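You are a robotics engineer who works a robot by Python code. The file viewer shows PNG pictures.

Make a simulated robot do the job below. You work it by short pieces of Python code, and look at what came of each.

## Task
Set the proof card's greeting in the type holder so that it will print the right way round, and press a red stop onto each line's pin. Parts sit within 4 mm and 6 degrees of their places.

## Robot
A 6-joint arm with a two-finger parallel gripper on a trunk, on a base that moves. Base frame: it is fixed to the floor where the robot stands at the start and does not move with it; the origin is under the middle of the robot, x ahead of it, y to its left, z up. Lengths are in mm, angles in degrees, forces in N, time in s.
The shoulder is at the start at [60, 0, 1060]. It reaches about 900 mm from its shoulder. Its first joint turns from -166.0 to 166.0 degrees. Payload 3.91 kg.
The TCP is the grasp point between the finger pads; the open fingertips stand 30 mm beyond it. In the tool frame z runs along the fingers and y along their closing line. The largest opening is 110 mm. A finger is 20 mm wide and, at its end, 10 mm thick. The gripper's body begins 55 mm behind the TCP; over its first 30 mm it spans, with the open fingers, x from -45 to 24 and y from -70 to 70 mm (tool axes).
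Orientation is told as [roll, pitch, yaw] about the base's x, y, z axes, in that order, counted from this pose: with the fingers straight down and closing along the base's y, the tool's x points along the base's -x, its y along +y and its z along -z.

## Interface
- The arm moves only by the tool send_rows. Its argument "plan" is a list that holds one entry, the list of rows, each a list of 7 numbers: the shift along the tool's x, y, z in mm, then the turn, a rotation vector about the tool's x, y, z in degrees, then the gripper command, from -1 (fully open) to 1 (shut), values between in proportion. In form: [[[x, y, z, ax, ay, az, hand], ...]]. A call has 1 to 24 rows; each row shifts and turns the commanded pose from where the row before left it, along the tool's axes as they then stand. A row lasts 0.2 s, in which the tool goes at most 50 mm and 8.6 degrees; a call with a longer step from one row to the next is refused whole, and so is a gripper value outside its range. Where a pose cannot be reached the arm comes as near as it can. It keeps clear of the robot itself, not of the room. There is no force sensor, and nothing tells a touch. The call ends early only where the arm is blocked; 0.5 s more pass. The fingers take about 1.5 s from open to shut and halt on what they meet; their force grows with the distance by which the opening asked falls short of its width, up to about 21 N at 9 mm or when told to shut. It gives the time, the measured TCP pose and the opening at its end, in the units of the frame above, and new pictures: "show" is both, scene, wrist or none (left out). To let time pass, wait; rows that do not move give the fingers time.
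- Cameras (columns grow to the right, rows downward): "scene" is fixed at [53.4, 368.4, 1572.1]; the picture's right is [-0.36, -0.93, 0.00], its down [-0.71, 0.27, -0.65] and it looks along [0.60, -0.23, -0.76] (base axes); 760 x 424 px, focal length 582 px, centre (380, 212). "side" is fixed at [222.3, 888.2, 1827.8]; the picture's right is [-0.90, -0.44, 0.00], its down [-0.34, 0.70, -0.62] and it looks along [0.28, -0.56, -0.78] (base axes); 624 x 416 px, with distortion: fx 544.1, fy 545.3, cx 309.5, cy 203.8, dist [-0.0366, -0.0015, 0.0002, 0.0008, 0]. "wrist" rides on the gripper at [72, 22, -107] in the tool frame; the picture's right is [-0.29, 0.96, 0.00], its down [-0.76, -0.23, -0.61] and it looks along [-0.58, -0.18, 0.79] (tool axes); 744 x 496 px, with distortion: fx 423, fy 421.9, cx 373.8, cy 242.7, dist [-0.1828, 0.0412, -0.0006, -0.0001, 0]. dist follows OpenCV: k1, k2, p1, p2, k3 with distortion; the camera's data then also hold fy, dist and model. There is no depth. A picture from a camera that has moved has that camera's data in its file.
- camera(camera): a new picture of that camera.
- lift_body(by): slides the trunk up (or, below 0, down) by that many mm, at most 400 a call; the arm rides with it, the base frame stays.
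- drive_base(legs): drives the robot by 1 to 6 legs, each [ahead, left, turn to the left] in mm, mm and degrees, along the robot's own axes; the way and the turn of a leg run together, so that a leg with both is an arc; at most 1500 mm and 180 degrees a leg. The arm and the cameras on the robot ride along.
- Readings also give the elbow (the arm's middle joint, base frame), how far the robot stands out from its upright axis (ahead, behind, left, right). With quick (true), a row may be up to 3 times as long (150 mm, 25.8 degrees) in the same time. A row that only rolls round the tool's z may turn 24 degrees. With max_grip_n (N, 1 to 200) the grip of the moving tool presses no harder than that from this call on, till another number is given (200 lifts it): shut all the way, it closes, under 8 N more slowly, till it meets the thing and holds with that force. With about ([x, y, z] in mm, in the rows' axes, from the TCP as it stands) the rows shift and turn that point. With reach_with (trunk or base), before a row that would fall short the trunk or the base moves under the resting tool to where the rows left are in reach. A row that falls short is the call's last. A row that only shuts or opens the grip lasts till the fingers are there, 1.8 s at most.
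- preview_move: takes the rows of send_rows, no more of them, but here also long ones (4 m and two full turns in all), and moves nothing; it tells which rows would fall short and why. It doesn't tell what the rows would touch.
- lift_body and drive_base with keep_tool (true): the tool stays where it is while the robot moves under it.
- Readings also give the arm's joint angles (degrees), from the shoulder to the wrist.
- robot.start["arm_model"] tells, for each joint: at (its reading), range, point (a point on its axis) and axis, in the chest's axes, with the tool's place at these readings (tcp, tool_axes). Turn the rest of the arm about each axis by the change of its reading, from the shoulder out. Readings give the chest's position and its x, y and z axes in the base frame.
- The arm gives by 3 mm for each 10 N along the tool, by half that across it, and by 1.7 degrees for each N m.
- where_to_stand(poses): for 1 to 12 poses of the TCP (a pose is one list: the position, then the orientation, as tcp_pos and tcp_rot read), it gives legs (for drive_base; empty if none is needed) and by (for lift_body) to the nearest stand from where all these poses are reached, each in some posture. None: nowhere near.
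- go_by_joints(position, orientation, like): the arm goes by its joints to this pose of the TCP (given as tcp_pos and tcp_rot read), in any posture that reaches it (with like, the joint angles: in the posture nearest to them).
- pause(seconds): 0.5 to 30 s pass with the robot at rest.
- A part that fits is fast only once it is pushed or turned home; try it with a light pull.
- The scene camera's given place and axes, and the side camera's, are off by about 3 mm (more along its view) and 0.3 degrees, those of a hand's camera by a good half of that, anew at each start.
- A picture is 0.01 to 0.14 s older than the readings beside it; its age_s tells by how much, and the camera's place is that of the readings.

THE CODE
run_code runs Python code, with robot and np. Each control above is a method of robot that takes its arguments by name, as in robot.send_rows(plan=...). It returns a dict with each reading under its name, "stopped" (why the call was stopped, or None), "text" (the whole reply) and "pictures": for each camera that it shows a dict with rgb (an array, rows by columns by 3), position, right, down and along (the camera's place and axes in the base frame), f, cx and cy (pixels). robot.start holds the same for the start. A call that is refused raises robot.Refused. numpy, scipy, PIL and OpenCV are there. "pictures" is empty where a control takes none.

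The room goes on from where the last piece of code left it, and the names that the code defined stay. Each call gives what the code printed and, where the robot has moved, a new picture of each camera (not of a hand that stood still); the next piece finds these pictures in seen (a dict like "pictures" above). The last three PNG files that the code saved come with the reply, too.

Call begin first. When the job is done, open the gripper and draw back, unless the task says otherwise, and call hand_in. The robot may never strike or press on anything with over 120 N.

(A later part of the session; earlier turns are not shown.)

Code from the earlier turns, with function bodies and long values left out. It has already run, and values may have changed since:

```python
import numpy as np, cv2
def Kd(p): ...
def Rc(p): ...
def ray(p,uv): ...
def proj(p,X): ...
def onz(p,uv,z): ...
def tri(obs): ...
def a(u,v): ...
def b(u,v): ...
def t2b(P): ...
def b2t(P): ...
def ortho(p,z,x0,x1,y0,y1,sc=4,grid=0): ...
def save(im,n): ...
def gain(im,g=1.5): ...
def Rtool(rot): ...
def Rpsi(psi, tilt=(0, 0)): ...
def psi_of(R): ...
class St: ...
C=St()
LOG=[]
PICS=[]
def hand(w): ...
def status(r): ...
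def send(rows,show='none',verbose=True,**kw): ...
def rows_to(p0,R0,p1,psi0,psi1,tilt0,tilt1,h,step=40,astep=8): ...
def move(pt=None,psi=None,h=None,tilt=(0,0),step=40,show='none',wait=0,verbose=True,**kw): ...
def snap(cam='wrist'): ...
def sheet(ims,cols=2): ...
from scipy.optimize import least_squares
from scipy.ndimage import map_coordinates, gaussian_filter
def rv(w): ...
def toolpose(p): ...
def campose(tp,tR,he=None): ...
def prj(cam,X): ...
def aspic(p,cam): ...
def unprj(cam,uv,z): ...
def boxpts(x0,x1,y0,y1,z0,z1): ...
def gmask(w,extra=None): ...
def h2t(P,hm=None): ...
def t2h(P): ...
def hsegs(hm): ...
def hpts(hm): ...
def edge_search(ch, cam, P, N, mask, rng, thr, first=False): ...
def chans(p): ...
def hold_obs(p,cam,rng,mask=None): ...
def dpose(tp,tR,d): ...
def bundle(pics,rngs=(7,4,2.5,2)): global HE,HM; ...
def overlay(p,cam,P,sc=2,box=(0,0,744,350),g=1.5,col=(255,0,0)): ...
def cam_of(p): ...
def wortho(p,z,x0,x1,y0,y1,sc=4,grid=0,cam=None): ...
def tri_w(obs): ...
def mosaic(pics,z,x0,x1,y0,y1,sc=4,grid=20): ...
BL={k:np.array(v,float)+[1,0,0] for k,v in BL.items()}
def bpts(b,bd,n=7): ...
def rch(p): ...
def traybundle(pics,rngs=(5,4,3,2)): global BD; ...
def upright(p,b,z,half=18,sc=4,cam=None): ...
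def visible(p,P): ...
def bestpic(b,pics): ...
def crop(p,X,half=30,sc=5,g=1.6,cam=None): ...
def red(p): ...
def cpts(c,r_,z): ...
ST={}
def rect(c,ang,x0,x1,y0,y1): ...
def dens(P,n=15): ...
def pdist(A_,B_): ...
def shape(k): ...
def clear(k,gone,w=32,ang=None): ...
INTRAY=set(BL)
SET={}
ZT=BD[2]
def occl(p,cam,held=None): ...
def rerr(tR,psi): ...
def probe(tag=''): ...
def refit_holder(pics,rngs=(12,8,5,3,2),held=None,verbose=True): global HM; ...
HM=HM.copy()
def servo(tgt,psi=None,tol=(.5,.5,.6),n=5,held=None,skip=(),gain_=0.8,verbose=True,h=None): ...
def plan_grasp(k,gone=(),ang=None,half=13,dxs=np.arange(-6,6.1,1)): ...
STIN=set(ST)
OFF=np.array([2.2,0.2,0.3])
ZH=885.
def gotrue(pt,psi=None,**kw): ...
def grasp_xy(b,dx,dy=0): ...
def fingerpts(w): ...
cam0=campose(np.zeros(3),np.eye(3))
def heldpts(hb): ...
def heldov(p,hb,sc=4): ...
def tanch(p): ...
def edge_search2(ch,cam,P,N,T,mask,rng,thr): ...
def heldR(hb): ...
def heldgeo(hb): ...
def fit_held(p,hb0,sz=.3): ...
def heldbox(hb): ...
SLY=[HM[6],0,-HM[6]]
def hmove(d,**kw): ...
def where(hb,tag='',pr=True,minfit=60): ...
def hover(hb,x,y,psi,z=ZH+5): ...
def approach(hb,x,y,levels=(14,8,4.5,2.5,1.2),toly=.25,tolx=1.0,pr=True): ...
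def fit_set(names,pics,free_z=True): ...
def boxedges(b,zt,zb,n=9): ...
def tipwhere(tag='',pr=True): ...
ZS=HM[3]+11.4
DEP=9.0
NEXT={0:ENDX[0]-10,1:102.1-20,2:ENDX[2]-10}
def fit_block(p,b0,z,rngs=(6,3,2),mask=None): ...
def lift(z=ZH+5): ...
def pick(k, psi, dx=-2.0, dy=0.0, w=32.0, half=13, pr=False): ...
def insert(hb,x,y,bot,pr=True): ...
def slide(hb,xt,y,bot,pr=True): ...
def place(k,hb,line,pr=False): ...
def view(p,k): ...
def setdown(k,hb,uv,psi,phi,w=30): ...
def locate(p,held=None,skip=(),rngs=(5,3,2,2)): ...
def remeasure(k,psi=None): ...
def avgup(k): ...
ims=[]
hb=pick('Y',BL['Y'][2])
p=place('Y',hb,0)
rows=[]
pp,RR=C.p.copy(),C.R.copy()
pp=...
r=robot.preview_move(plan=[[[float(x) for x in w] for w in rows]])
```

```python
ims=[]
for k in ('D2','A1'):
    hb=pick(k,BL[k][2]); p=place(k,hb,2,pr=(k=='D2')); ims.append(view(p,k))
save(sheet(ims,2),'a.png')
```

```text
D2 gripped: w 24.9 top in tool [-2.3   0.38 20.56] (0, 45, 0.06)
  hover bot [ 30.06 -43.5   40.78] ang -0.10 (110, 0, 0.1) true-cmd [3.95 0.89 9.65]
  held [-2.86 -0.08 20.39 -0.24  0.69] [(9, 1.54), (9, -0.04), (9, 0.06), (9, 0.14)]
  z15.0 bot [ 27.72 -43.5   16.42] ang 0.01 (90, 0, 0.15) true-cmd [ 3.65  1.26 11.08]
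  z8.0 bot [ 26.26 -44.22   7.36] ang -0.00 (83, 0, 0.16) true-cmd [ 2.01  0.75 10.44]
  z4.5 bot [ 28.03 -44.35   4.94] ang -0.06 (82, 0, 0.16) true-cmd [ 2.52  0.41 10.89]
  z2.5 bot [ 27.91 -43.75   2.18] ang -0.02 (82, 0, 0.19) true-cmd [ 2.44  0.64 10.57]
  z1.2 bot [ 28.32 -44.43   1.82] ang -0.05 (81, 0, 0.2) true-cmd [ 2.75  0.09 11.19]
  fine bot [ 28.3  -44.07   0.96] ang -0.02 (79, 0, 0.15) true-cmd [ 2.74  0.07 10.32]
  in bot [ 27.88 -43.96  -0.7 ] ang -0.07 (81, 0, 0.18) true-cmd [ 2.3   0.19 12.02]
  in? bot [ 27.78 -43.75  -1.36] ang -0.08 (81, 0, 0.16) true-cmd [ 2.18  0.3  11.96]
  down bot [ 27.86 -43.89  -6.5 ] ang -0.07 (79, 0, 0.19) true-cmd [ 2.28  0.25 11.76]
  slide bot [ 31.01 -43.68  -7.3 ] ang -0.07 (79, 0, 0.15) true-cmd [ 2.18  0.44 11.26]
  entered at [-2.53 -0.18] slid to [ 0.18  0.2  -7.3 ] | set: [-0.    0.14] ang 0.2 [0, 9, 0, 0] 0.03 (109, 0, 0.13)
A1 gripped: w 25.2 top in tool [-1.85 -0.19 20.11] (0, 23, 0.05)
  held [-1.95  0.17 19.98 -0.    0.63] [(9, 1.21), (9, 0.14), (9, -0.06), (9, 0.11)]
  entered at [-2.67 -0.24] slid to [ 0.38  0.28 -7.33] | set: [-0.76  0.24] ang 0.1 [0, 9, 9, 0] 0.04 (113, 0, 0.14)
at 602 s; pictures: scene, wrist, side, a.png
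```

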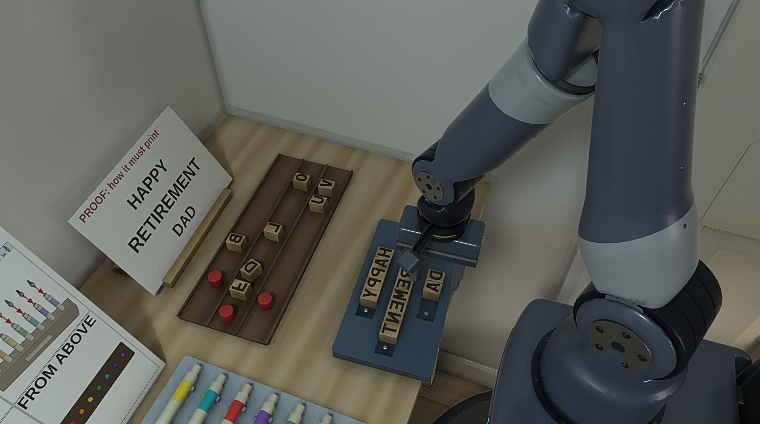

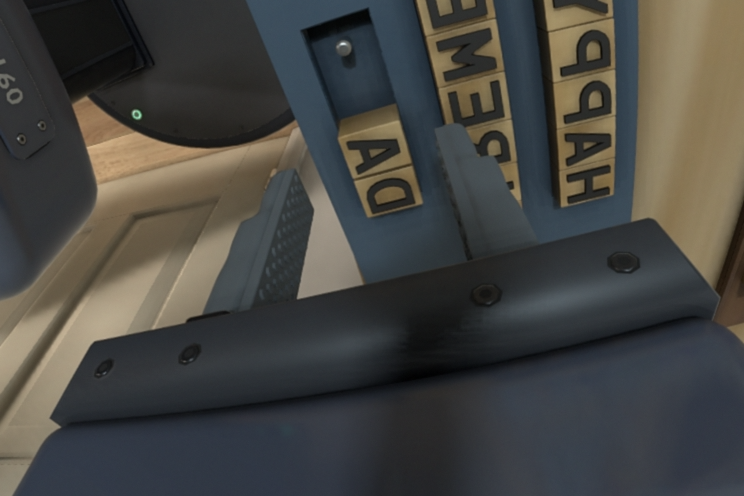

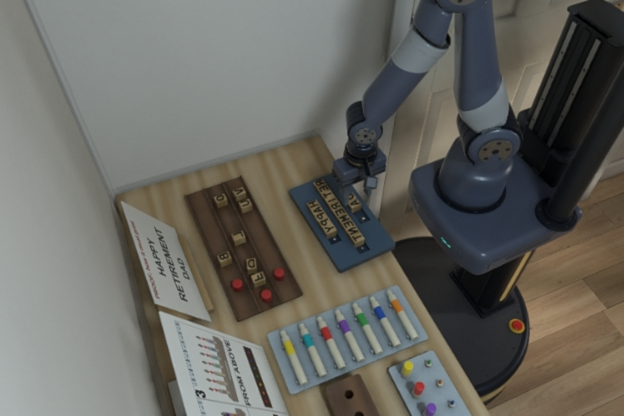

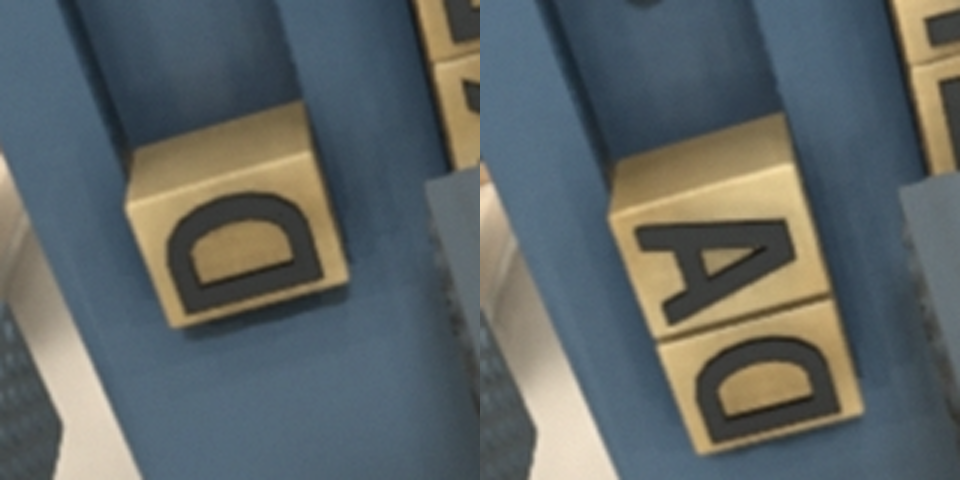

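```python
E_=np.array([b2t(l[2]-l[0]) for l in LOG]); print(len(E_)); print([ (i,E_[i:i+15].mean(0).round(1).tolist()) for i in range(0,len(E_),45)])
j=np.where(abs(np.diff(E_[:,2]))>5)[0]; print(j,[ (b2t(LOG[i+1][0]).round().tolist(),E_[i].round(1).tolist(),E_[i+1].round(1).tolist()) for i in j[-4:]])
def reanchor():
    e=np.mean([l[2]-l[0] for l in LOG[-3:]],0)-t2b(OFF); print('reanchor',b2t(e)); C.p=C.p+e
reanchor()
ims=[]
hb=pick('D1',BL['D1'][2]+90,dx=1,w=27,half=10)
p=setdown('D1',hb,(364,627.3),90,0,w=26)
remeasure('D1')
hb=pick('D1',BL['D1'][2]); p=place('D1',hb,2); ims.append(view(p,'D1'))
save(sheet(ims,1),'a.png')
```

```text
694
[(0, [1.3, 0.5, 0.8]), (45, [2.6, -0.1, 0.2]), (90, [0.7, 0.4, 0.5]), (135, [1.9, 0.6, -0.5]), (180, [2.7, 0.2, -0.8]), (225, [0.9, -0.3, 1.3]), (270, [1.4, -1.0, 1.7]), (315, [1.8, -0.8, 3.0]), (360, [2.6, -1.1, 3.6]), (405, [1.9, -0.5, 3.0]), (450, [1.0, -0.6, 6.5]), (495, [2.0, -0.9, 5.9]), (540, [1.6, -0.3, 7.0]), (585, [2.1, -1.0, 9.2]), (630, [2.1, 0.0, 10.1]), (675, [1.9, 0.2, 11.0])]
[ 16  17 121 311] [([350.0, 520.0, 900.0], [-0.3, 1.5, 3.9], [0.2, 0.6, -2.0]), ([490.0, 660.0, 900.0], [0.2, 0.6, -2.0], [1.6, 0.1, 3.5]), ([381.0, 444.0, 882.0], [1.2, -0.3, 4.5], [2.3, 0.8, -1.6]), ([476.0, 680.0, 890.0], [2.2, -0.7, 0.8], [1.3, -2.4, 6.6])]
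reanchor [-0.23 -0.52 10.77]
[ 0.67  0.78 -2.66]
Traceback (most recent call last):
  File "code39", line 8, in <module>
    hb=pick('D1',BL['D1'][2]+90,dx=1,w=27,half=10)
  File "code28", line 29, in pick
    if tp[2]-zz>2.4: print(np.r_[g,zz]-tp); raise RuntimeError('fingers held up')
                                            ^^^^^^^^^^^^^^^^^^^^^^^^^^^^^^^^^^^^^
RuntimeError: fingers held up
at 609 s; pictures: scene, wrist, side
```

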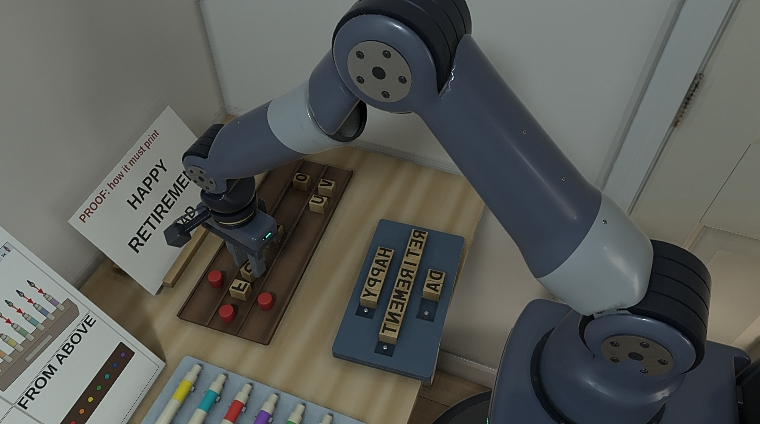

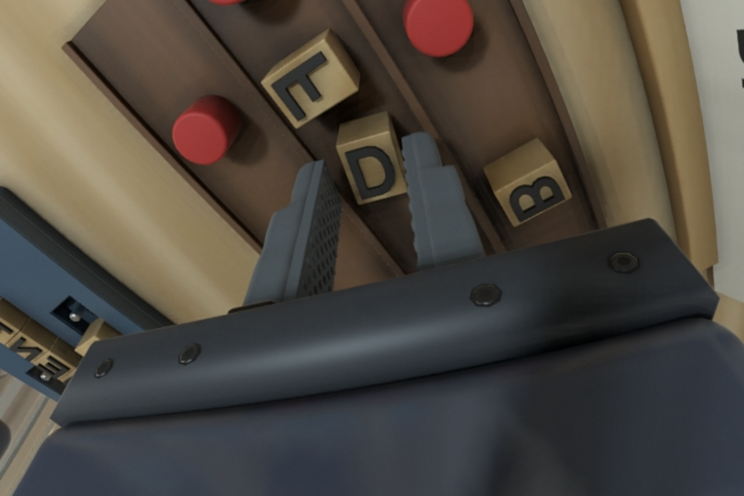

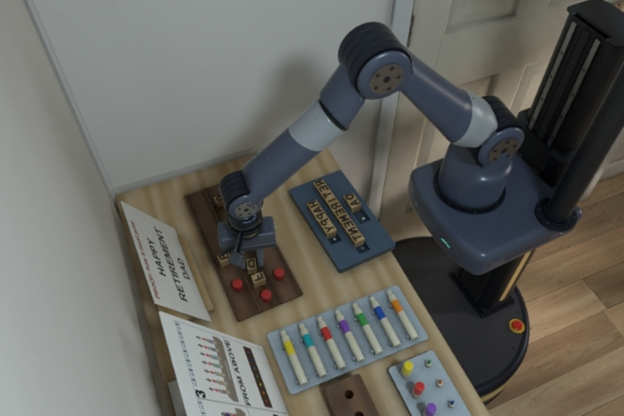

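```python
k='D1';c=BL[k];psi=C.psi;g=c[:2]+(rv([0,0,psi])@[1,0,0])[:2]; tp=PICS[-1]['tp']
for zz in (ZT+30-2.5,ZT+30-5.5,ZT+30-DEP):
    e=np.r_[g,zz]-tp; move(b2t(C.p)+e*[.7,.7,1],verbose=False); p=snap(); tp,tR=locate(p); print(np.r_[g,zz]-tp,p['fit'])
    if tp[2]-zz>2.4: raise RuntimeError('held up')
r=send([[0]*6+[1.0]]); p=snap();tp,tR=locate(p,skip=(k,)); zt=tR.T@(np.r_[c[:2],ZT]-tp); print(zt)
assert abs(r['gripper_width']-19)<1.5
INTRAY.discard(k); move(b2t(C.p)+[0,0,12],step=12,verbose=False); lift()
hb=np.array([zt[0],.25,zt[2],0,0])
p=setdown('D1',hb,(364,627.3),90,0,w=26)
remeasure('D1')
hb=pick('D1',BL['D1'][2]); p=place('D1',hb,2); save(view(p,'D1'),'a.png')
```

```text
[-0.09 -0.81  1.32] (0, 34, 0.07)
[-0.8   0.09  0.25] (0, 36, 0.09)
[ 0.09  0.53 -1.4 ] (0, 38, 0.12)
tcp [241.87 675.7  849.4 ] psi -15.4 | err [2.22 1.03 0.74] rot [-0.22 -0.04  0.01] | w 19.0 q [6.9, 54.9, 0.0, 74.9, -0.1, 50.3, 99.6] 
[ 0.66  0.02 22.08]
D1 put down at [364.2  626.72 827.35] seen [364.5  626.85  -0.39] [9, 0, 9, 0] 0.04 (0, 22, 0.08)
D1 remeasured [364.29 626.89  -0.4 ] [-0.22  0.04 -0.01] [0, 9, 9, 0] 0.04 (0, 23, 0.07)
D1 gripped: w 24.8 top in tool [-1.2   1.13 21.8 ] (0, 14, 0.05)
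  held [-0.82  0.18 21.73  0.4   0.43] [(9, 0.09), (9, 0.17), (9, -0.29), (2, 1.52)]
  entered at [-3.52 -0.  ] slid to [ 0.27 -0.24 -7.42] | set: [-0.23 -0.26] ang 0.0 [0, 9, 9, 0] 0.02 (102, 0, 0.11)
at 642 s; pictures: scene, wrist, side, a.png
```

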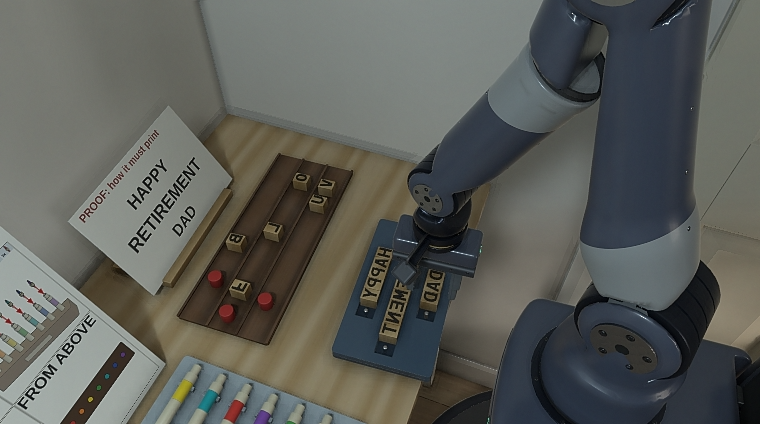

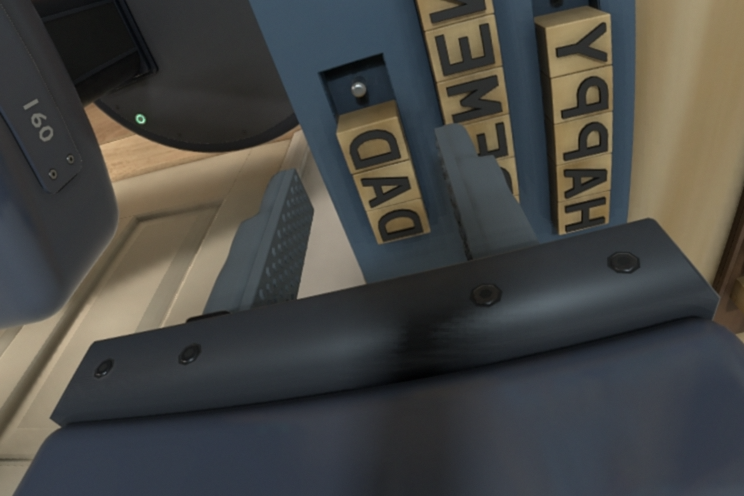

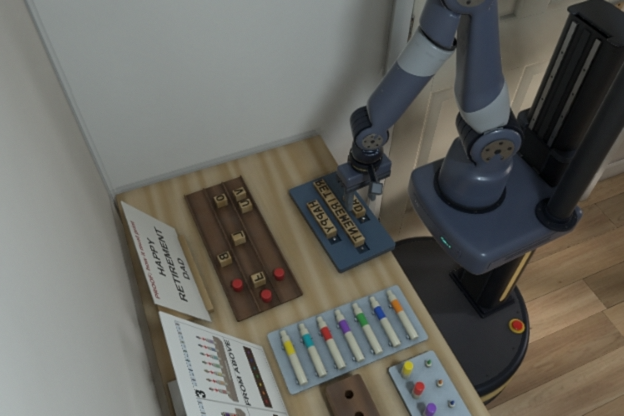

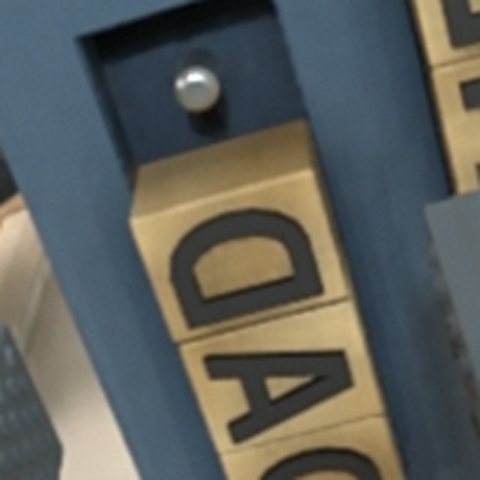

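```python
lift(); V3=[]
for d,psi,z in (((10,20),0,885),((-40,-20),0,885),((15,-55),0,885),((-20,0),0,900),((-70,0),0,890),((-60,40),90,890),((-70,70),90,900),((-40,20),45,890),((-50,-10),-45,890),((-60,-50),-80,890)):
    q=h2t([d[0],d[1],0]); gotrue([q[0],q[1],z],HM[2]+psi,h=hand(100),wait=4,verbose=False); p=snap(); locate(p); V3.append(p); print(p['fit'],end=' ')
print()
PIN2=[]
for j,g in enumerate(([-50.8,43.9,.7],[-101.5,0,.7],[-30.6,-43.9,.7])):
    obs=[]
    for p in V3:
        X=h2t(g); cam=cam_of(p); uv=prj(cam,X+np.array([[-4,-4,0],[4,4,0],[4,-4,0],[-4,4,0]]))
        if map_coordinates(occl(p,cam),[uv[:,1],uv[:,0]],order=0).min()==0: continue
        u_,v_=np.round(prj(cam,X)[0]).astype(int)
        if v_<12: continue
        w_=p['rgb'][v_-11:v_+12,u_-11:u_+12].astype(float); a_=w_[...,0]-.45*w_[...,2]; bg=np.percentile(a_,30)
        m=a_>bg+.35*(np.percentile(a_,92)-bg); nl,lab=cv2.connectedComponents(m.astype(np.uint8)); m=lab==lab[11,11]; yy,xx=np.nonzero(m); obs.append((p,(u_-11+xx.mean(),v_-11+yy.mean())))
    X,e=tri_w(obs); PIN2.append(t2h(X)); print('pin',t2h(X),np.array(e).tolist())
for j,k in enumerate(('Y','T1','D1')):
    res=[]
    for p in V3:
        cam=cam_of(p); b_=SET[k]; P,N=bpts(b_,[20,26,ZS],9); P,N=P[27:],N[27:]
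        if ((cam[0]-P)*N).sum(1).min()>-1.5:
            i,e,n=edge_search(rch(p),cam,P,N,gmask(p['w']),4,8)
            if len(i)>4: res.append(round(float(np.median(t2h(unprj(cam,e,ZS))[:,0])),2))
    print(k,'left face',res,'nominal',t2h(np.r_[SET[k][:2],0])[0]-10,'pin to face',np.median(res)-PIN2[j][0] if res else None)
def hortho(p,z,x0,x1,y0,y1,sc=6):
    xs=x0+(np.arange(int((x1-x0)*sc))+.5)/sc; ys=y1-(np.arange(int((y1-y0)*sc))+.5)/sc; X,Y=np.meshgrid(xs,ys)
    uv=prj(cam_of(p),h2t(np.c_[X.ravel(),Y.ravel(),np.full(X.size,z)])).astype(np.float32)
    return cv2.remap(np.ascontiguousarray(p['rgb']),uv[:,0].reshape(X.shape),uv[:,1].reshape(X.shape),cv2.INTER_CUBIC)
save(sheet([gain(hortho(V3[i],11.4,x-20,x+60,y-22,y+22),1.5) for i,x,y in ((0,-51,44),(1,-101,0),(2,-31,-44),(5,-51,44),(5,-101,0),(9,-31,-44))],3),'a.png')
```

```text
(86, 0, 0.07) (105, 0, 0.12) (80, 0, 0.1) (90, 0, 0.12) (95, 0, 0.15) (111, 0, 0.1) (126, 0, 0.09) (138, 0, 0.1) (156, 0, 0.11) (87, 0, 0.11) 
pin [-50.69  44.07   0.77] [[-0.1, 0.1], [-0.0, -0.2], [0.1, -0.0], [-0.0, -0.0], [-0.1, -0.0], [0.1, 0.0]]
pin [-101.49    0.51    1.76] [[0.2, -0.2], [0.3, 0.2], [-0.2, 0.3]]
pin [-30.4  -44.23  -0.41] [[0.3, -0.0], [-0.2, -0.4], [-1.1, -0.4], [-0.0, -0.1], [0.4, 1.4], [0.1, -0.6], [0.2, -0.5], [0.1, -0.2]]
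Y left face [] nominal -38.6946648703658 pin to face None
T1 left face [-88.17, -88.17, -87.98] nominal -87.9 pin to face 13.32132756069548
D1 left face [] nominal -19.17093138040483 pin to face None
at 661 s; pictures: scene, wrist, side, a.png
```

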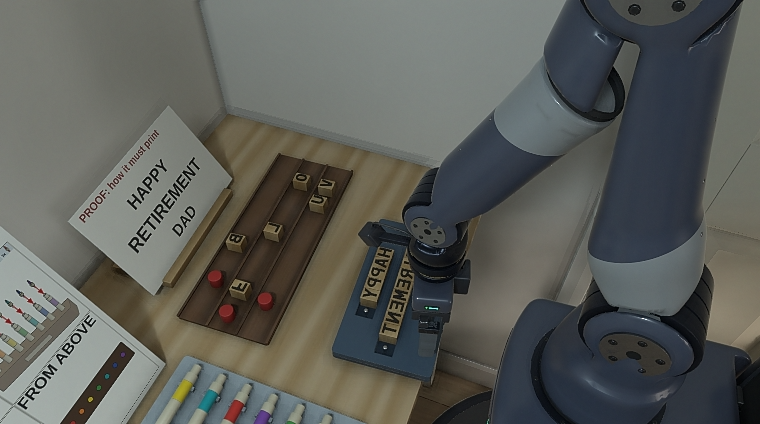

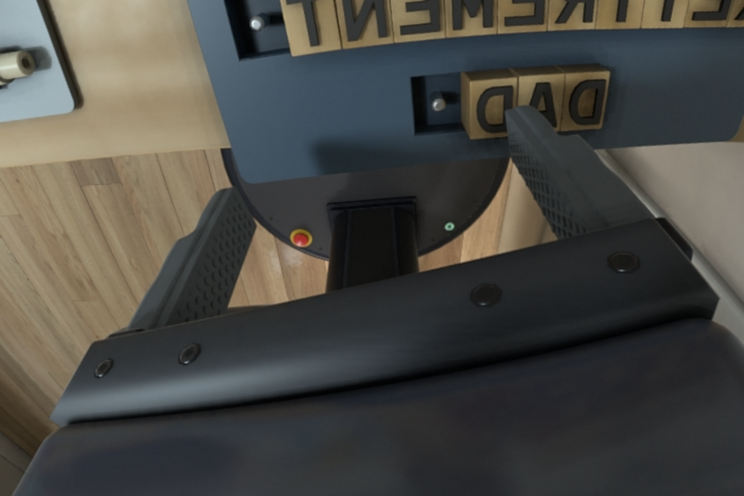

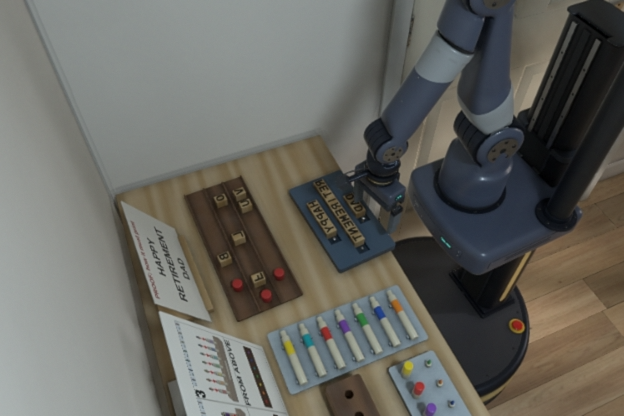

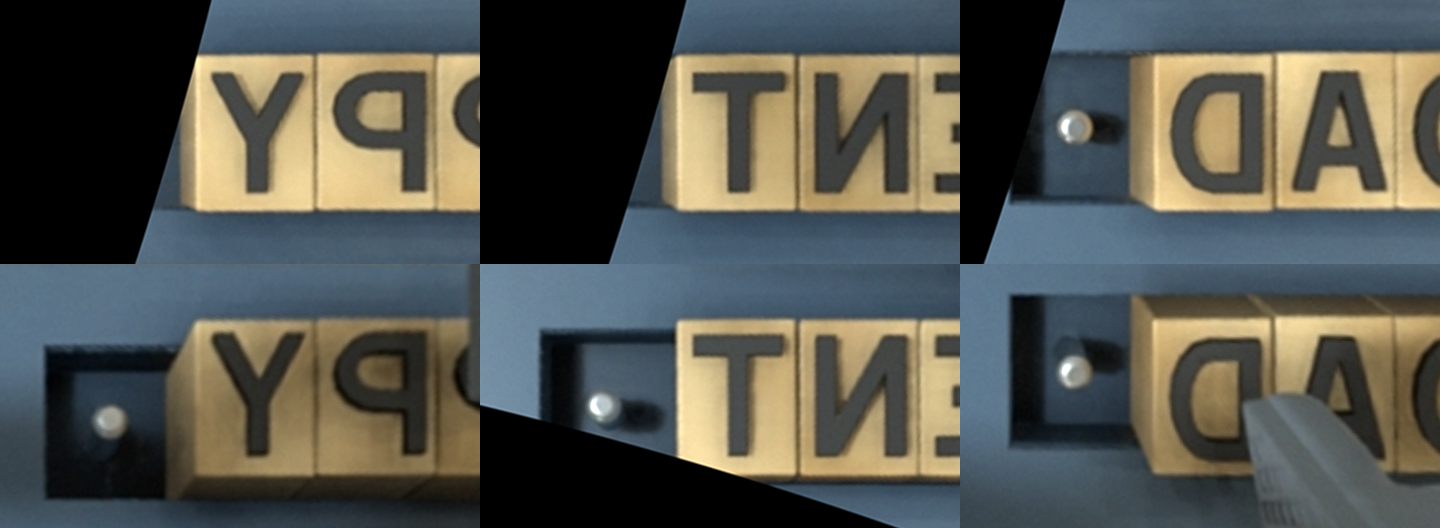

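```python
PINS=[np.array([-50.75,44.05]),np.array([-101.5,.15]),np.array([-30.55,-43.95])]
def pick_stop(k,dx=-1.5,dep=8.5):
    lift(); c=ST[k]; top=826.1; psi=0; g=c[:2]+[dx,0]
    gotrue([g[0],g[1],ZH+5],psi,h=hand(29),wait=3,verbose=False); p=snap(); tp,tR=locate(p)
    x=c.copy()
    for rng in (6,3,2):
        cam=cam_of(p);P,N=cpts(x[:2],10.45,top); i,e,n=edge_search(red(p),cam,P,N,gmask(p['w']),rng,8); s_=((cam[0]-P[i])*N[i]).sum(1)>5; i,e,n=i[s_],e[s_],n[s_]
        x[:2]=least_squares(lambda x:((prj(cam,cpts(x,10.45,top)[0][i])-e)*n).sum(1),x[:2],loss='soft_l1',f_scale=.3).x
    print(k,'seen off by',(x-c)[:2],len(i),p['fit']); assert np.hypot(*(x-c)[:2])<1.5
    for j,zz in enumerate((top+39,top+33.5)):
        move(b2t(C.p)+(np.r_[g,zz]-tp)*[1 if j==0 else .8,1 if j==0 else .8,1],step=20,verbose=False); p=snap(); tp,tR=locate(p)
    p=servo(np.r_[g,top+32.5],tol=(.6,.5,1.2),n=5,gain_=.7,verbose=False); tp=p['tp']
    for zz in (top+27,top+24,top+30-dep):
        move(b2t(C.p)+(np.r_[g,zz]-tp)*[.7,.7,1],verbose=False); p=snap(); tp,tR=locate(p)
        if tp[2]-zz>3.2: print(np.r_[g,zz]-tp); raise RuntimeError('held up')
    for it in range(3):
        e=np.r_[g,zz]-tp
        if abs(e[2])<.9 and abs(e[1])<.5: break
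        move(b2t(C.p)+e*.7,verbose=False); p=snap(); tp,tR=locate(p)
    r=send([[0]*6+[1.0]],verbose=False); p=snap();tp,tR=locate(p); zt=tR.T@(np.r_[c[:2],top]-tp)
    print(k,'gripped: w %.1f'%r['gripper_width'],'top in tool',zt,p['fit']); assert 17<r['gripper_width']<21.5
    STIN.discard(k); move(b2t(C.p)+[0,0,12],step=12,verbose=False); lift()
    return np.array([zt[0],.2,zt[2]-.5,0,0])   # z: 20 mm above its bottom
def stopgeo(hb):
    R=heldR(hb); a1=np.radians(np.linspace(125,265,12)); a2=np.radians(np.linspace(-45,75,12)); o=np.ones(12)
    n1=np.c_[np.cos(a1),np.sin(a1),0*o]; n2=np.c_[np.cos(a2),np.sin(a2),0*o]
    cx=cam0[0][:2]-hb[:2]; at=np.arctan2(cx[1],cx[0])-np.arccos(10.5/np.linalg.norm(cx)); n3=np.tile([np.cos(at),np.sin(at),0],(8,1))
    P=np.r_[n1*10.45+[0,0,.5],n2*10.45+[0,0,19.4],n3*10.5+np.c_[np.zeros((8,2)),np.linspace(3,17,8)]]
    N=-np.r_[n1,n2,n3]; T=np.r_[np.cross(n1,[0,0,1]),np.cross(n2,[0,0,1]),np.tile([0,0,1.],(8,1))]
    return P@R.T+hb[:3],N@R.T,T@R.T
def fit_stop(p,hb0,sz=.3,st=.7):
    hb0=np.array(hb0,float);hb=hb0.copy()
    for rng in (5,3,2):
        P,N,T=stopgeo(hb); i,e,n=edge_search2(red(p),cam0,P,N,T,None,rng,5)
        def f(x):
            r_=((prj(cam0,stopgeo(x)[0][i])-e)*n).sum(1)/(.25*rng)
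            return np.r_[np.sign(r_)*np.sqrt(np.log1p(r_**2*2)/2),(x-hb0)/[3,1,sz,.01,st]]
        hb=least_squares(f,hb).x
    r_=((prj(cam0,stopgeo(hb)[0][i])-e)*n).sum(1); g=np.minimum(i//12,2)
    return hb,[(int((g==j).sum()),round(float(np.median(r_[g==j])),2)) for j in range(3)]
hb=pick_stop('S3')
hover(hb,PINS[0][0],PINS[0][1],HM[2])
bot,ang,p=where(hb,'hover'); hb,q=fit_stop(p,hb); print(hb,q, fit_stop(p,hb,3,5))
save(overlay(p,cam0,stopgeo(hb)[0],sc=7,box=(310,110,440,230),g=1.3,col=(0,255,0)),'a.png')
```

```text
S3 seen off by [-0.07 -0.31] 15 (0, 12, 0.03)
S3 gripped: w 20.0 top in tool [-0.94 -0.06 21.48] (0, 13, 0.07)
  hover bot [-50.87  45.38  32.58] ang 0.08 (139, 0, 0.09) true-cmd [1.86 1.74 1.89]
[-0.92  0.04 21.   -0.   -0.04] [(11, -0.08), (11, 0.05), (8, -0.07)] (array([-1.01,  0.  , 21.14,  0.  ,  0.06]), [(11, -0.07), (11, 0.05), (8, -0.06)])
at 673 s; pictures: scene, wrist, side, a.png
```

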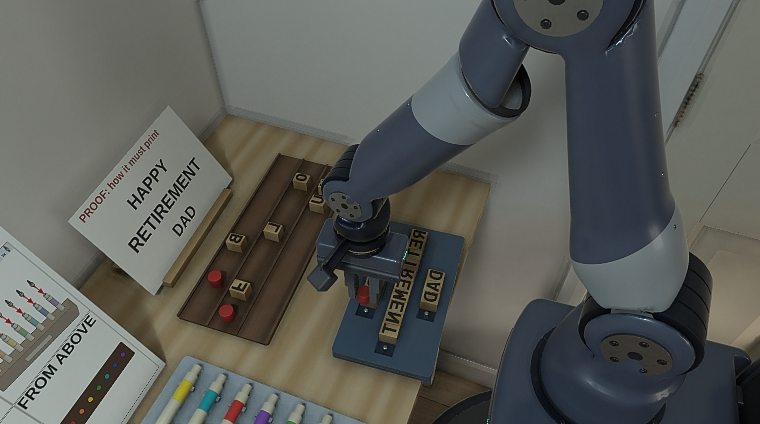

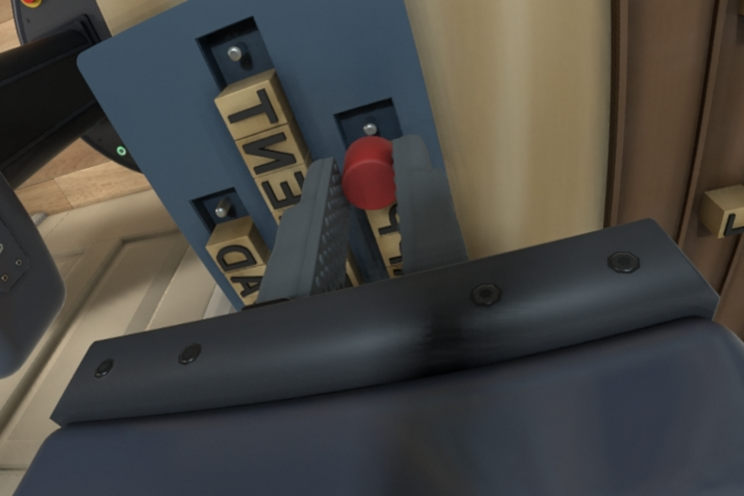

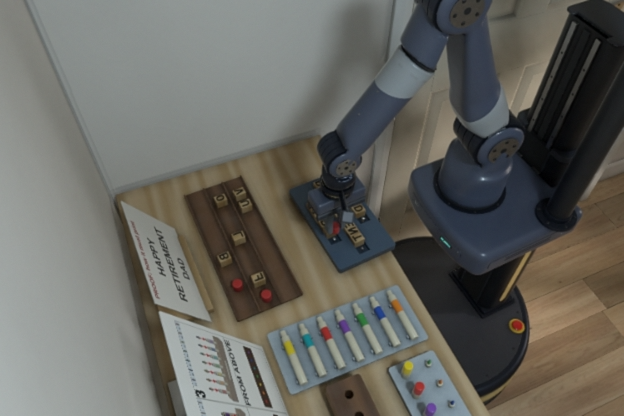

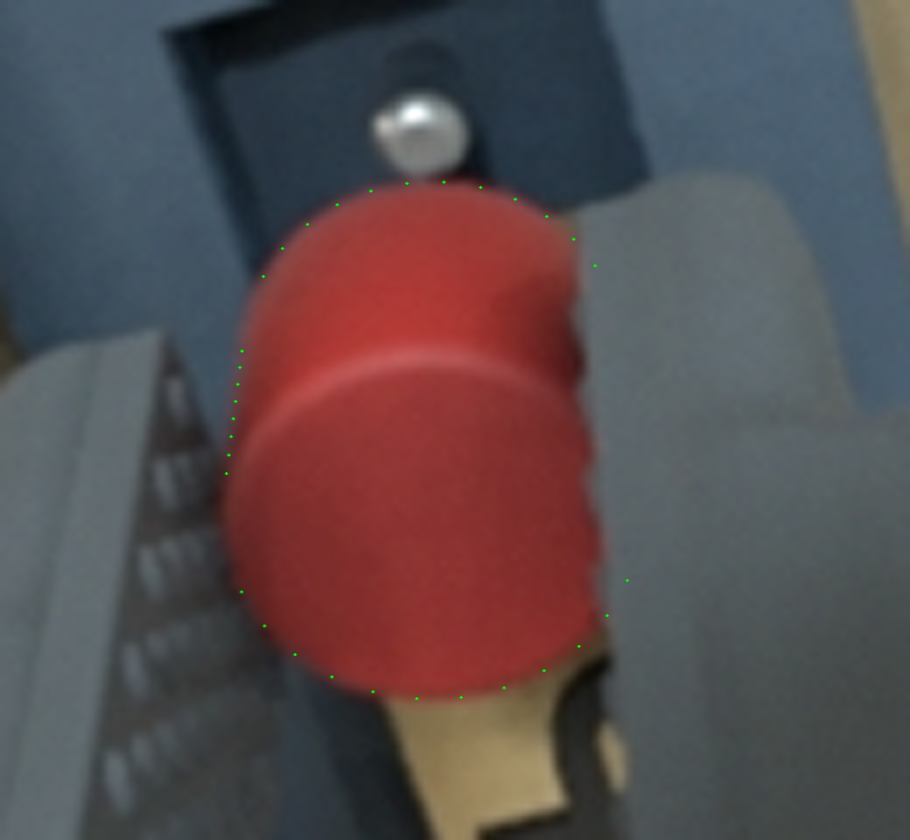

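```python
def approach_stop(hb,xy,pr=True):
    x,y=xy; bot,ang,p=where(hb,pr=False,minfit=45)
    for j,z in enumerate((20,15.5,11,7,4.5,3.2)):
        e=np.array([x-(.6 if z>10 else 0),y,z])-bot; g_=1 if j==0 else .7
        hmove([e[0]*g_,e[1]*g_,min(e[2],0)],step=15); bot,ang,p=where(hb,'z%.1f'%z,pr,45)
        if z==15.5:
            for it in range(4):
                if abs(bot[0]-(x-.6))<.7: break
                hmove([(x-.6-bot[0])*.7,(y-bot[1])*.5,0]); bot,ang,p=where(hb,'x',pr,45)
    for it in range(14):
        e=np.array([x,y,3.0])-bot
        if np.hypot(e[0],e[1])<.33: break
        hmove([e[0]*.55,e[1]*.6,e[2]*.6 if abs(e[2])>.6 else 0]); bot,ang,p=where(hb,'fine',pr,45)
    return bot
bot=approach_stop(hb,PINS[0])
for i in range(6):
    e=PINS[0]-bot[:2]; hmove([e[0]*.5,e[1]*.5,-1.1]); bot,ang,p=where(hb,'dn',True,45)
print(fit_stop(p,hb,2,3))
save(overlay(p,cam0,stopgeo(hb)[0],sc=5,box=(310,100,440,230),g=1.3,col=(0,255,0)),'a.png')
```

```text
z20.0 bot [-50.68  43.8   20.2 ] ang 0.08 (131, 0, 0.11) true-cmd [2.55 1.54 2.09]
  z15.5 bot [-52.02  43.48  15.02] ang 0.05 (123, 0, 0.11) true-cmd [1.68 0.96 1.61]
  z11.0 bot [-52.58  43.23  11.85] ang 0.07 (117, 0, 0.12) true-cmd [0.67 0.35 2.47]
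  z7.0 bot [-50.68  43.48   6.41] ang 0.12 (111, 0, 0.13) true-cmd [ 1.35 -0.04  1.87]
  z4.5 bot [-50.93  43.67   5.04] ang 0.08 (112, 0, 0.15) true-cmd [ 1.13 -0.24  2.42]
  z3.2 bot [-51.14  43.69   2.54] ang 0.07 (112, 0, 0.12) true-cmd [ 0.81 -0.48  1.75]
  fine bot [-51.03  43.14   2.41] ang 0.08 (112, 0, 0.13) true-cmd [ 0.75 -1.3   1.63]
  fine bot [-50.71  44.33   2.25] ang 0.06 (112, 0, 0.13) true-cmd [ 0.88 -0.62  1.46]
  dn bot [-50.63  43.96   0.62] ang 0.08 (112, 0, 0.14) true-cmd [ 1.06 -0.76  0.94]
  dn bot [-50.63  43.96   0.71] ang 0.06 (112, 0, 0.14) true-cmd [ 1.12 -0.83  2.13]
  dn bot [-50.76  44.02  -0.44] ang 0.06 (113, 0, 0.16) true-cmd [ 0.99 -0.86  2.08]
  dn bot [-50.76  44.02  -0.74] ang 0.07 (113, 0, 0.14) true-cmd [ 0.99 -0.88  2.87]
  dn bot [-50.74  44.01  -2.26] ang 0.04 (113, 0, 0.11) true-cmd [ 0.92 -0.78  2.45]
  dn bot [-50.76  44.02  -2.74] ang 0.06 (114, 0, 0.16) true-cmd [ 0.96 -0.83  3.08]
(array([-1.1 , -0.06, 21.36,  0.  ,  0.44]), [(11, 0.0), (11, 0.07), (8, -0.24)])
at 680 s; pictures: scene, wrist, side, a.png
```

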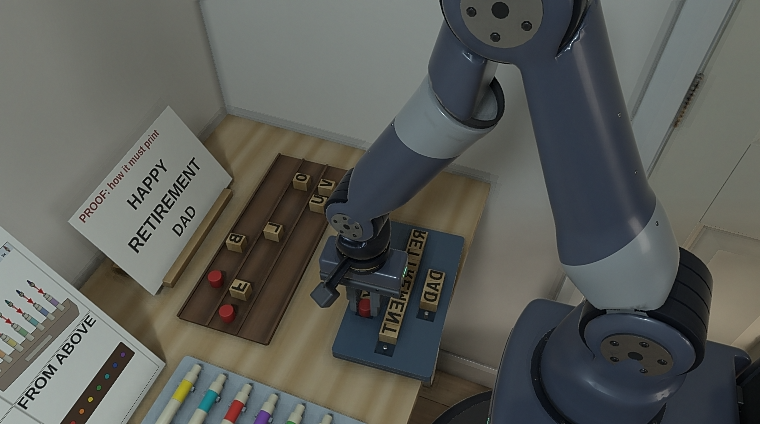

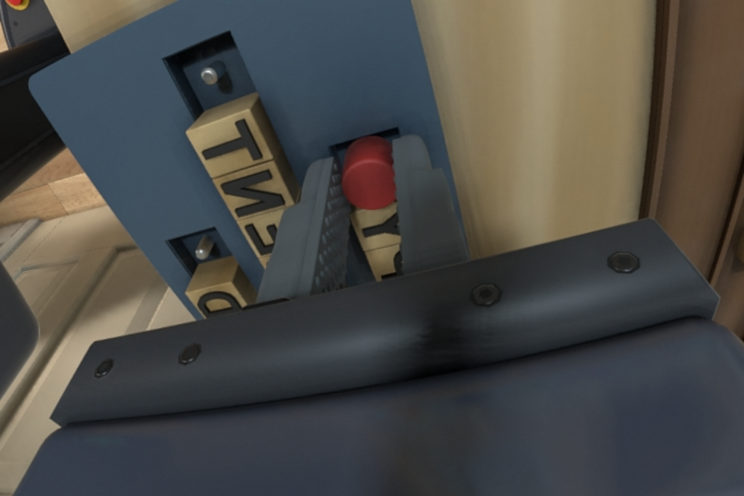

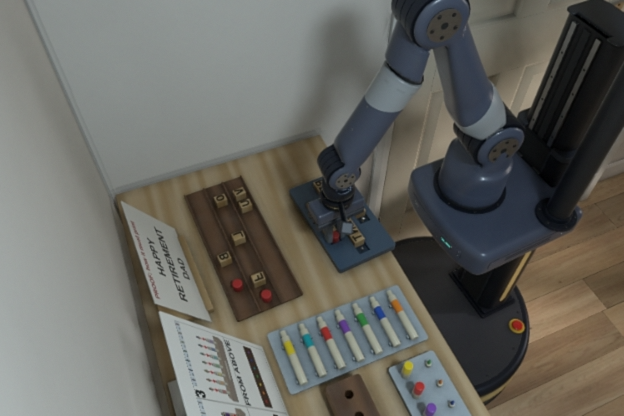

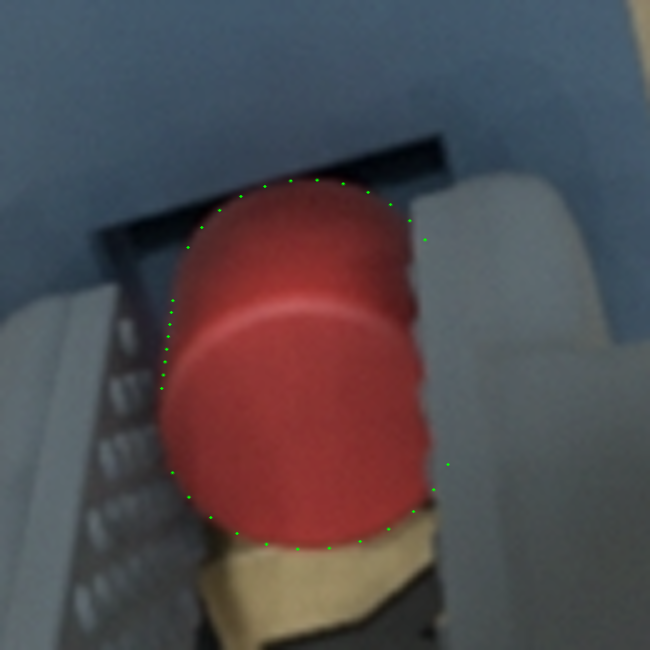

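```python
for i in range(12):
    hmove([0,0,-1.1]); bot,ang,p=where(hb,'dn',True,45); h2,_=fit_stop(p,hb,2,1); lag=p['tp'][2]-b2t(C.p)[2]
    print('     slip',h2-hb)
    if lag>6.5 or hb[2]-h2[2]>1.2 or bot[2]<-9.5: break
```

```text
dn bot [-50.75  43.99  -3.03] ang 0.06 (114, 0, 0.16) true-cmd [ 0.99 -0.99  3.89]
     slip [-0.06 -0.07  0.23  0.    0.11]
  dn bot [-50.68  43.96  -4.08] ang 0.04 (113, 0, 0.19) true-cmd [ 1.1  -0.93  3.93]
     slip [-0.17 -0.1   0.4  -0.   -0.01]
  dn bot [-50.77  44.    -4.95] ang 0.07 (112, 0, 0.13) true-cmd [ 0.94 -0.89  4.17]
     slip [-0.25 -0.14  0.48  0.    0.09]
  dn bot [-50.77  44.01  -5.37] ang 0.07 (113, 0, 0.18) true-cmd [ 0.96 -0.89  4.84]
     slip [-0.28 -0.17  0.54 -0.   -0.08]
  dn bot [-50.75  44.03  -7.03] ang 0.03 (112, 0, 0.14) true-cmd [ 0.91 -0.75  4.29]
     slip [-0.28 -0.2   0.49  0.   -0.08]
  dn bot [-50.76  44.04  -8.23] ang 0.04 (113, 0, 0.15) true-cmd [ 0.9  -0.72  4.19]
     slip [-0.43 -0.28  0.77  0.   -0.18]
  dn bot [-50.78  44.04  -9.13] ang 0.05 (113, 0, 0.13) true-cmd [ 0.88 -0.73  4.38]
     slip [-0.51 -0.36  0.9   0.   -0.1 ]
  dn bot [-50.8   44.03  -9.44] ang 0.06 (113, 0, 0.13) true-cmd [ 0.87 -0.82  5.17]
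     slip [-0.36 -0.25  0.55 -0.    0.06]
  dn bot [-50.72  43.99  -9.57] ang 0.00 (113, 0, 0.12) true-cmd [ 0.96 -0.92  6.14]
     slip [-0.56 -0.34  0.88 -0.    0.  ]
at 684 s; pictures: scene, wrist, side
```

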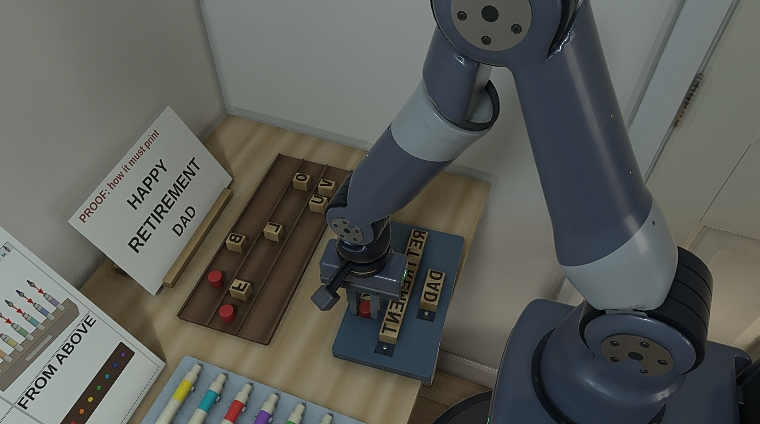

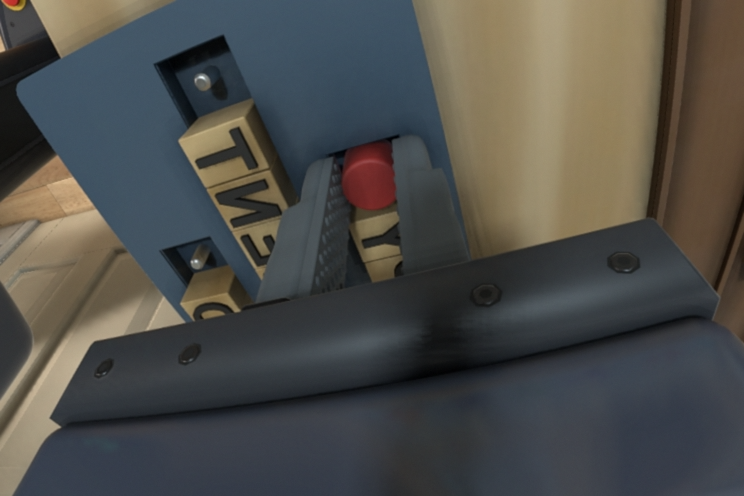

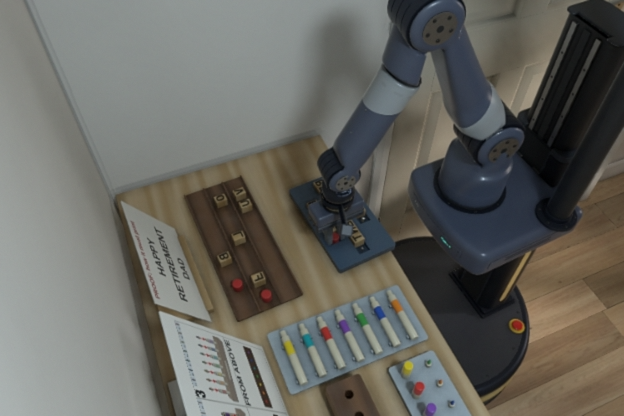

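```python
def tipwhere(tag='',pr=True):
    p=snap(); tp,tR=locate(p); t=t2h(tp+tR@[0,0,30])
    if p['fit'][0]<45 or p['fit'][2]>.45: print(p['fit']); raise RuntimeError('holder not where expected')
    C.lag=tp[2]-b2t(C.p)[2]
    if pr: print('  %s tip %s'%(tag,t),p['fit'],'true-cmd',tp-b2t(C.p))
    return t
def press_top(xy,depth=7.5):
    tgt=np.array([xy[0]-2.5,xy[1]]); t=tipwhere(pr=False)
    hmove(np.r_[tgt,24]-t,h=hand(1),wait=5,step=15); t=tipwhere(pr=False)
    for z in (17,13.5):
        hmove((np.r_[tgt,z]-t)*[.8,.8,1]); t=tipwhere('above',z<14)
    l0=C.lag
    for i in range(10):
        hmove([0,0,-1.8]); t=tipwhere('press')
        if C.lag-l0>depth: break
    hmove([0,0,10]); hmove([0,0,20],step=20); return t
for d in (2.5,2.0,1.2,1.0):
    hmove([0,0,d]); bot,ang,p=where(hb,'up',True,45)
hmove([0,0,-1.8]); bot,ang,p=where(hb,'rest',True,45)
send([[0]*6+[hand(26)]],verbose=False); hmove([0,0,22],step=12)
t=press_top(PINS[0])
```

```text
up bot [-50.73  44.    -9.62] ang 0.01 (113, 0, 0.13) true-cmd [ 0.96 -0.92  3.6 ]
  up bot [-50.73  44.    -9.62] ang 0.01 (113, 0, 0.11) true-cmd [ 0.96 -0.91  1.6 ]
  up bot [-50.73  43.99  -9.6 ] ang 0.01 (113, 0, 0.13) true-cmd [ 0.96 -0.91  0.41]
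  up bot [-50.73  43.99  -9.59] ang 0.02 (114, 0, 0.15) true-cmd [ 1.   -0.91 -0.57]
  rest bot [-50.79  44.01  -9.61] ang 0.09 (113, 0, 0.15) true-cmd [ 0.94 -0.85  1.21]
  above tip [-52.52  43.15  14.03] (143, 0, 0.15) true-cmd [ 0.59 -0.02  1.07]
  press tip [-52.05  42.69  12.11] (140, 0, 0.14) true-cmd [ 1.07 -0.47  0.96]
  press tip [-51.8   43.26  10.93] (139, 0, 0.13) true-cmd [1.29 0.13 1.58]
  press tip [-51.81  43.41  10.93] (138, 0, 0.12) true-cmd [1.28 0.22 3.38]
  press tip [-51.81  43.4   10.9 ] (138, 0, 0.11) true-cmd [1.24 0.18 5.15]
  press tip [-51.8   43.41  10.77] (138, 0, 0.13) true-cmd [1.25 0.19 6.81]
  press tip [-51.79  43.42  10.7 ] (138, 0, 0.13) true-cmd [1.26 0.22 8.55]
  press tip [-51.8   43.41  10.84] (139, 0, 0.13) true-cmd [ 1.25  0.19 10.49]
at 695 s; pictures: scene, wrist, side
```

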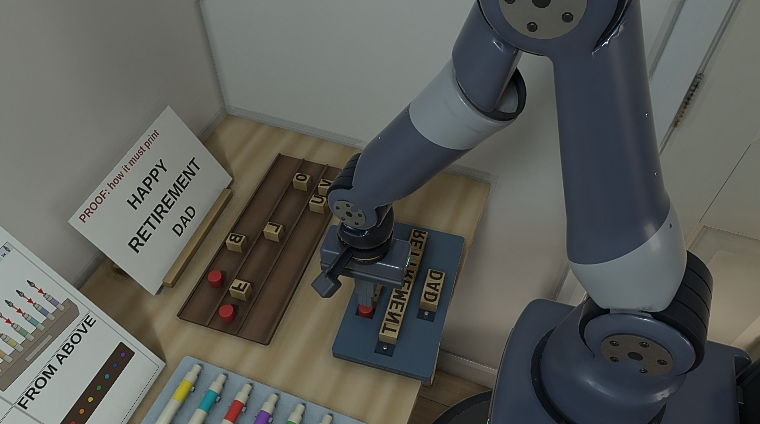

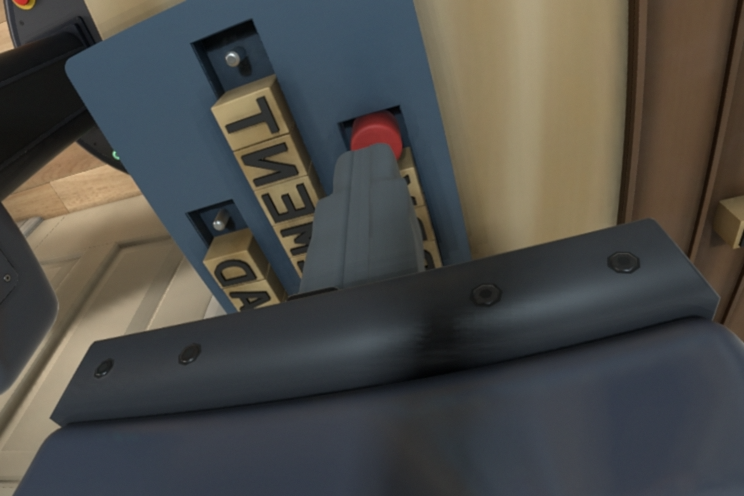

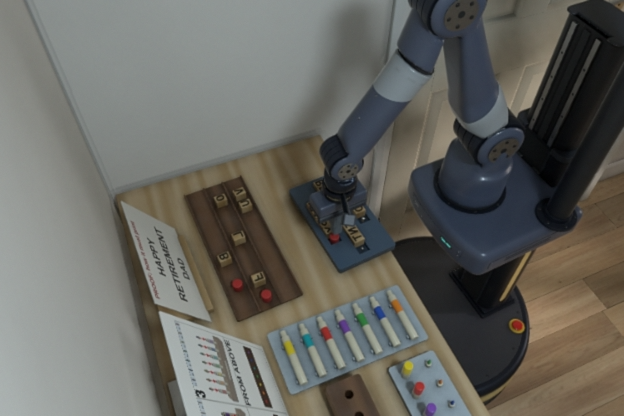

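```python
SET['S3']=np.r_[h2t(np.r_[PINS[0],0])[:2],HM[2]]
def seat_stop(k,line):
    hb=pick_stop(k); xy=PINS[line]
    hover(hb,xy[0],xy[1],HM[2])
    bot,ang,p=where(hb,'hover',True,45); h2,q=fit_stop(p,hb); print(h2,q); assert abs(h2[0]-hb[0])<1.5 and abs(h2[4])<2; hb=h2; C.hb=hb
    bot=approach_stop(hb,xy,pr=False); print('aligned',bot-np.r_[xy,0])
    l0=PICS[-1]['tp'][2]-b2t(C.p)[2]
    for i in range(20):
        e=(xy-bot[:2])*(.5 if bot[2]>-1 else 0); hmove([e[0],e[1],-1.1]); bot,ang,p=where(hb,'dn',True,45); lag=p['tp'][2]-b2t(C.p)[2]-l0
        if bot[2]>-1 and lag>3: raise RuntimeError('not on the pin')
        if lag>5 or bot[2]<-9.6: break
    h2,_=fit_stop(p,hb,2,1); print('slip',h2-hb)
    assert bot[2]<-7.5
    for d in (lag,1.0,.8):
        hmove([0,0,d]); bot,ang,p=where(hb,'up',True,45)
    hmove([0,0,-1.8]); bot,ang,p=where(hb,'rest',True,45)
    send([[0]*6+[hand(26)]],verbose=False); hmove([0,0,22],step=12)
    SET[k]=np.r_[h2t(np.r_[xy,0])[:2],HM[2]]
seat_stop('S2',1)
t=press_top(PINS[1])
```

```text
S2 seen off by [-0.17  0.02] 16 (0, 10, 0.08)
S2 gripped: w 20.2 top in tool [-1.91  0.53 21.76] (0, 0, -1)
  hover bot [-103.97    3.16   32.46] ang 0.02 (60, 0, 0.06) true-cmd [-0.53  2.98  2.04]
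[-1.93  0.08 21.31 -0.   -0.1 ] [(11, -0.03), (11, 0.02), (8, -0.11)]
(42, 0, 0.1)
Traceback (most recent call last):
  File "code46", line 20, in <module>
    seat_stop('S2',1)
    ~~~~~~~~~^^^^^^^^
  File "code46", line 7, in seat_stop
    bot=approach_stop(hb,xy,pr=False); print('aligned',bot-np.r_[xy,0])
  File "code43", line 6, in approach_stop
    hmove([e[0]*g_,e[1]*g_,min(e[2],0)],step=15); bot,ang,p=where(hb,'z%.1f'%z,pr,45)
                                                            ~~~~~^^^^^^^^^^^^^^^^^^^^
  File "code22", line 54, in where
    if p['fit'][0]<minfit or p['fit'][2]>.45: print(p['fit']); raise RuntimeError('holder not where expected')
                                                               ^^^^^^^^^^^^^^^^^^^^^^^^^^^^^^^^^^^^^^^^^^^^^^^
RuntimeError: holder not where expected
at 710 s; pictures: scene, wrist, side
```

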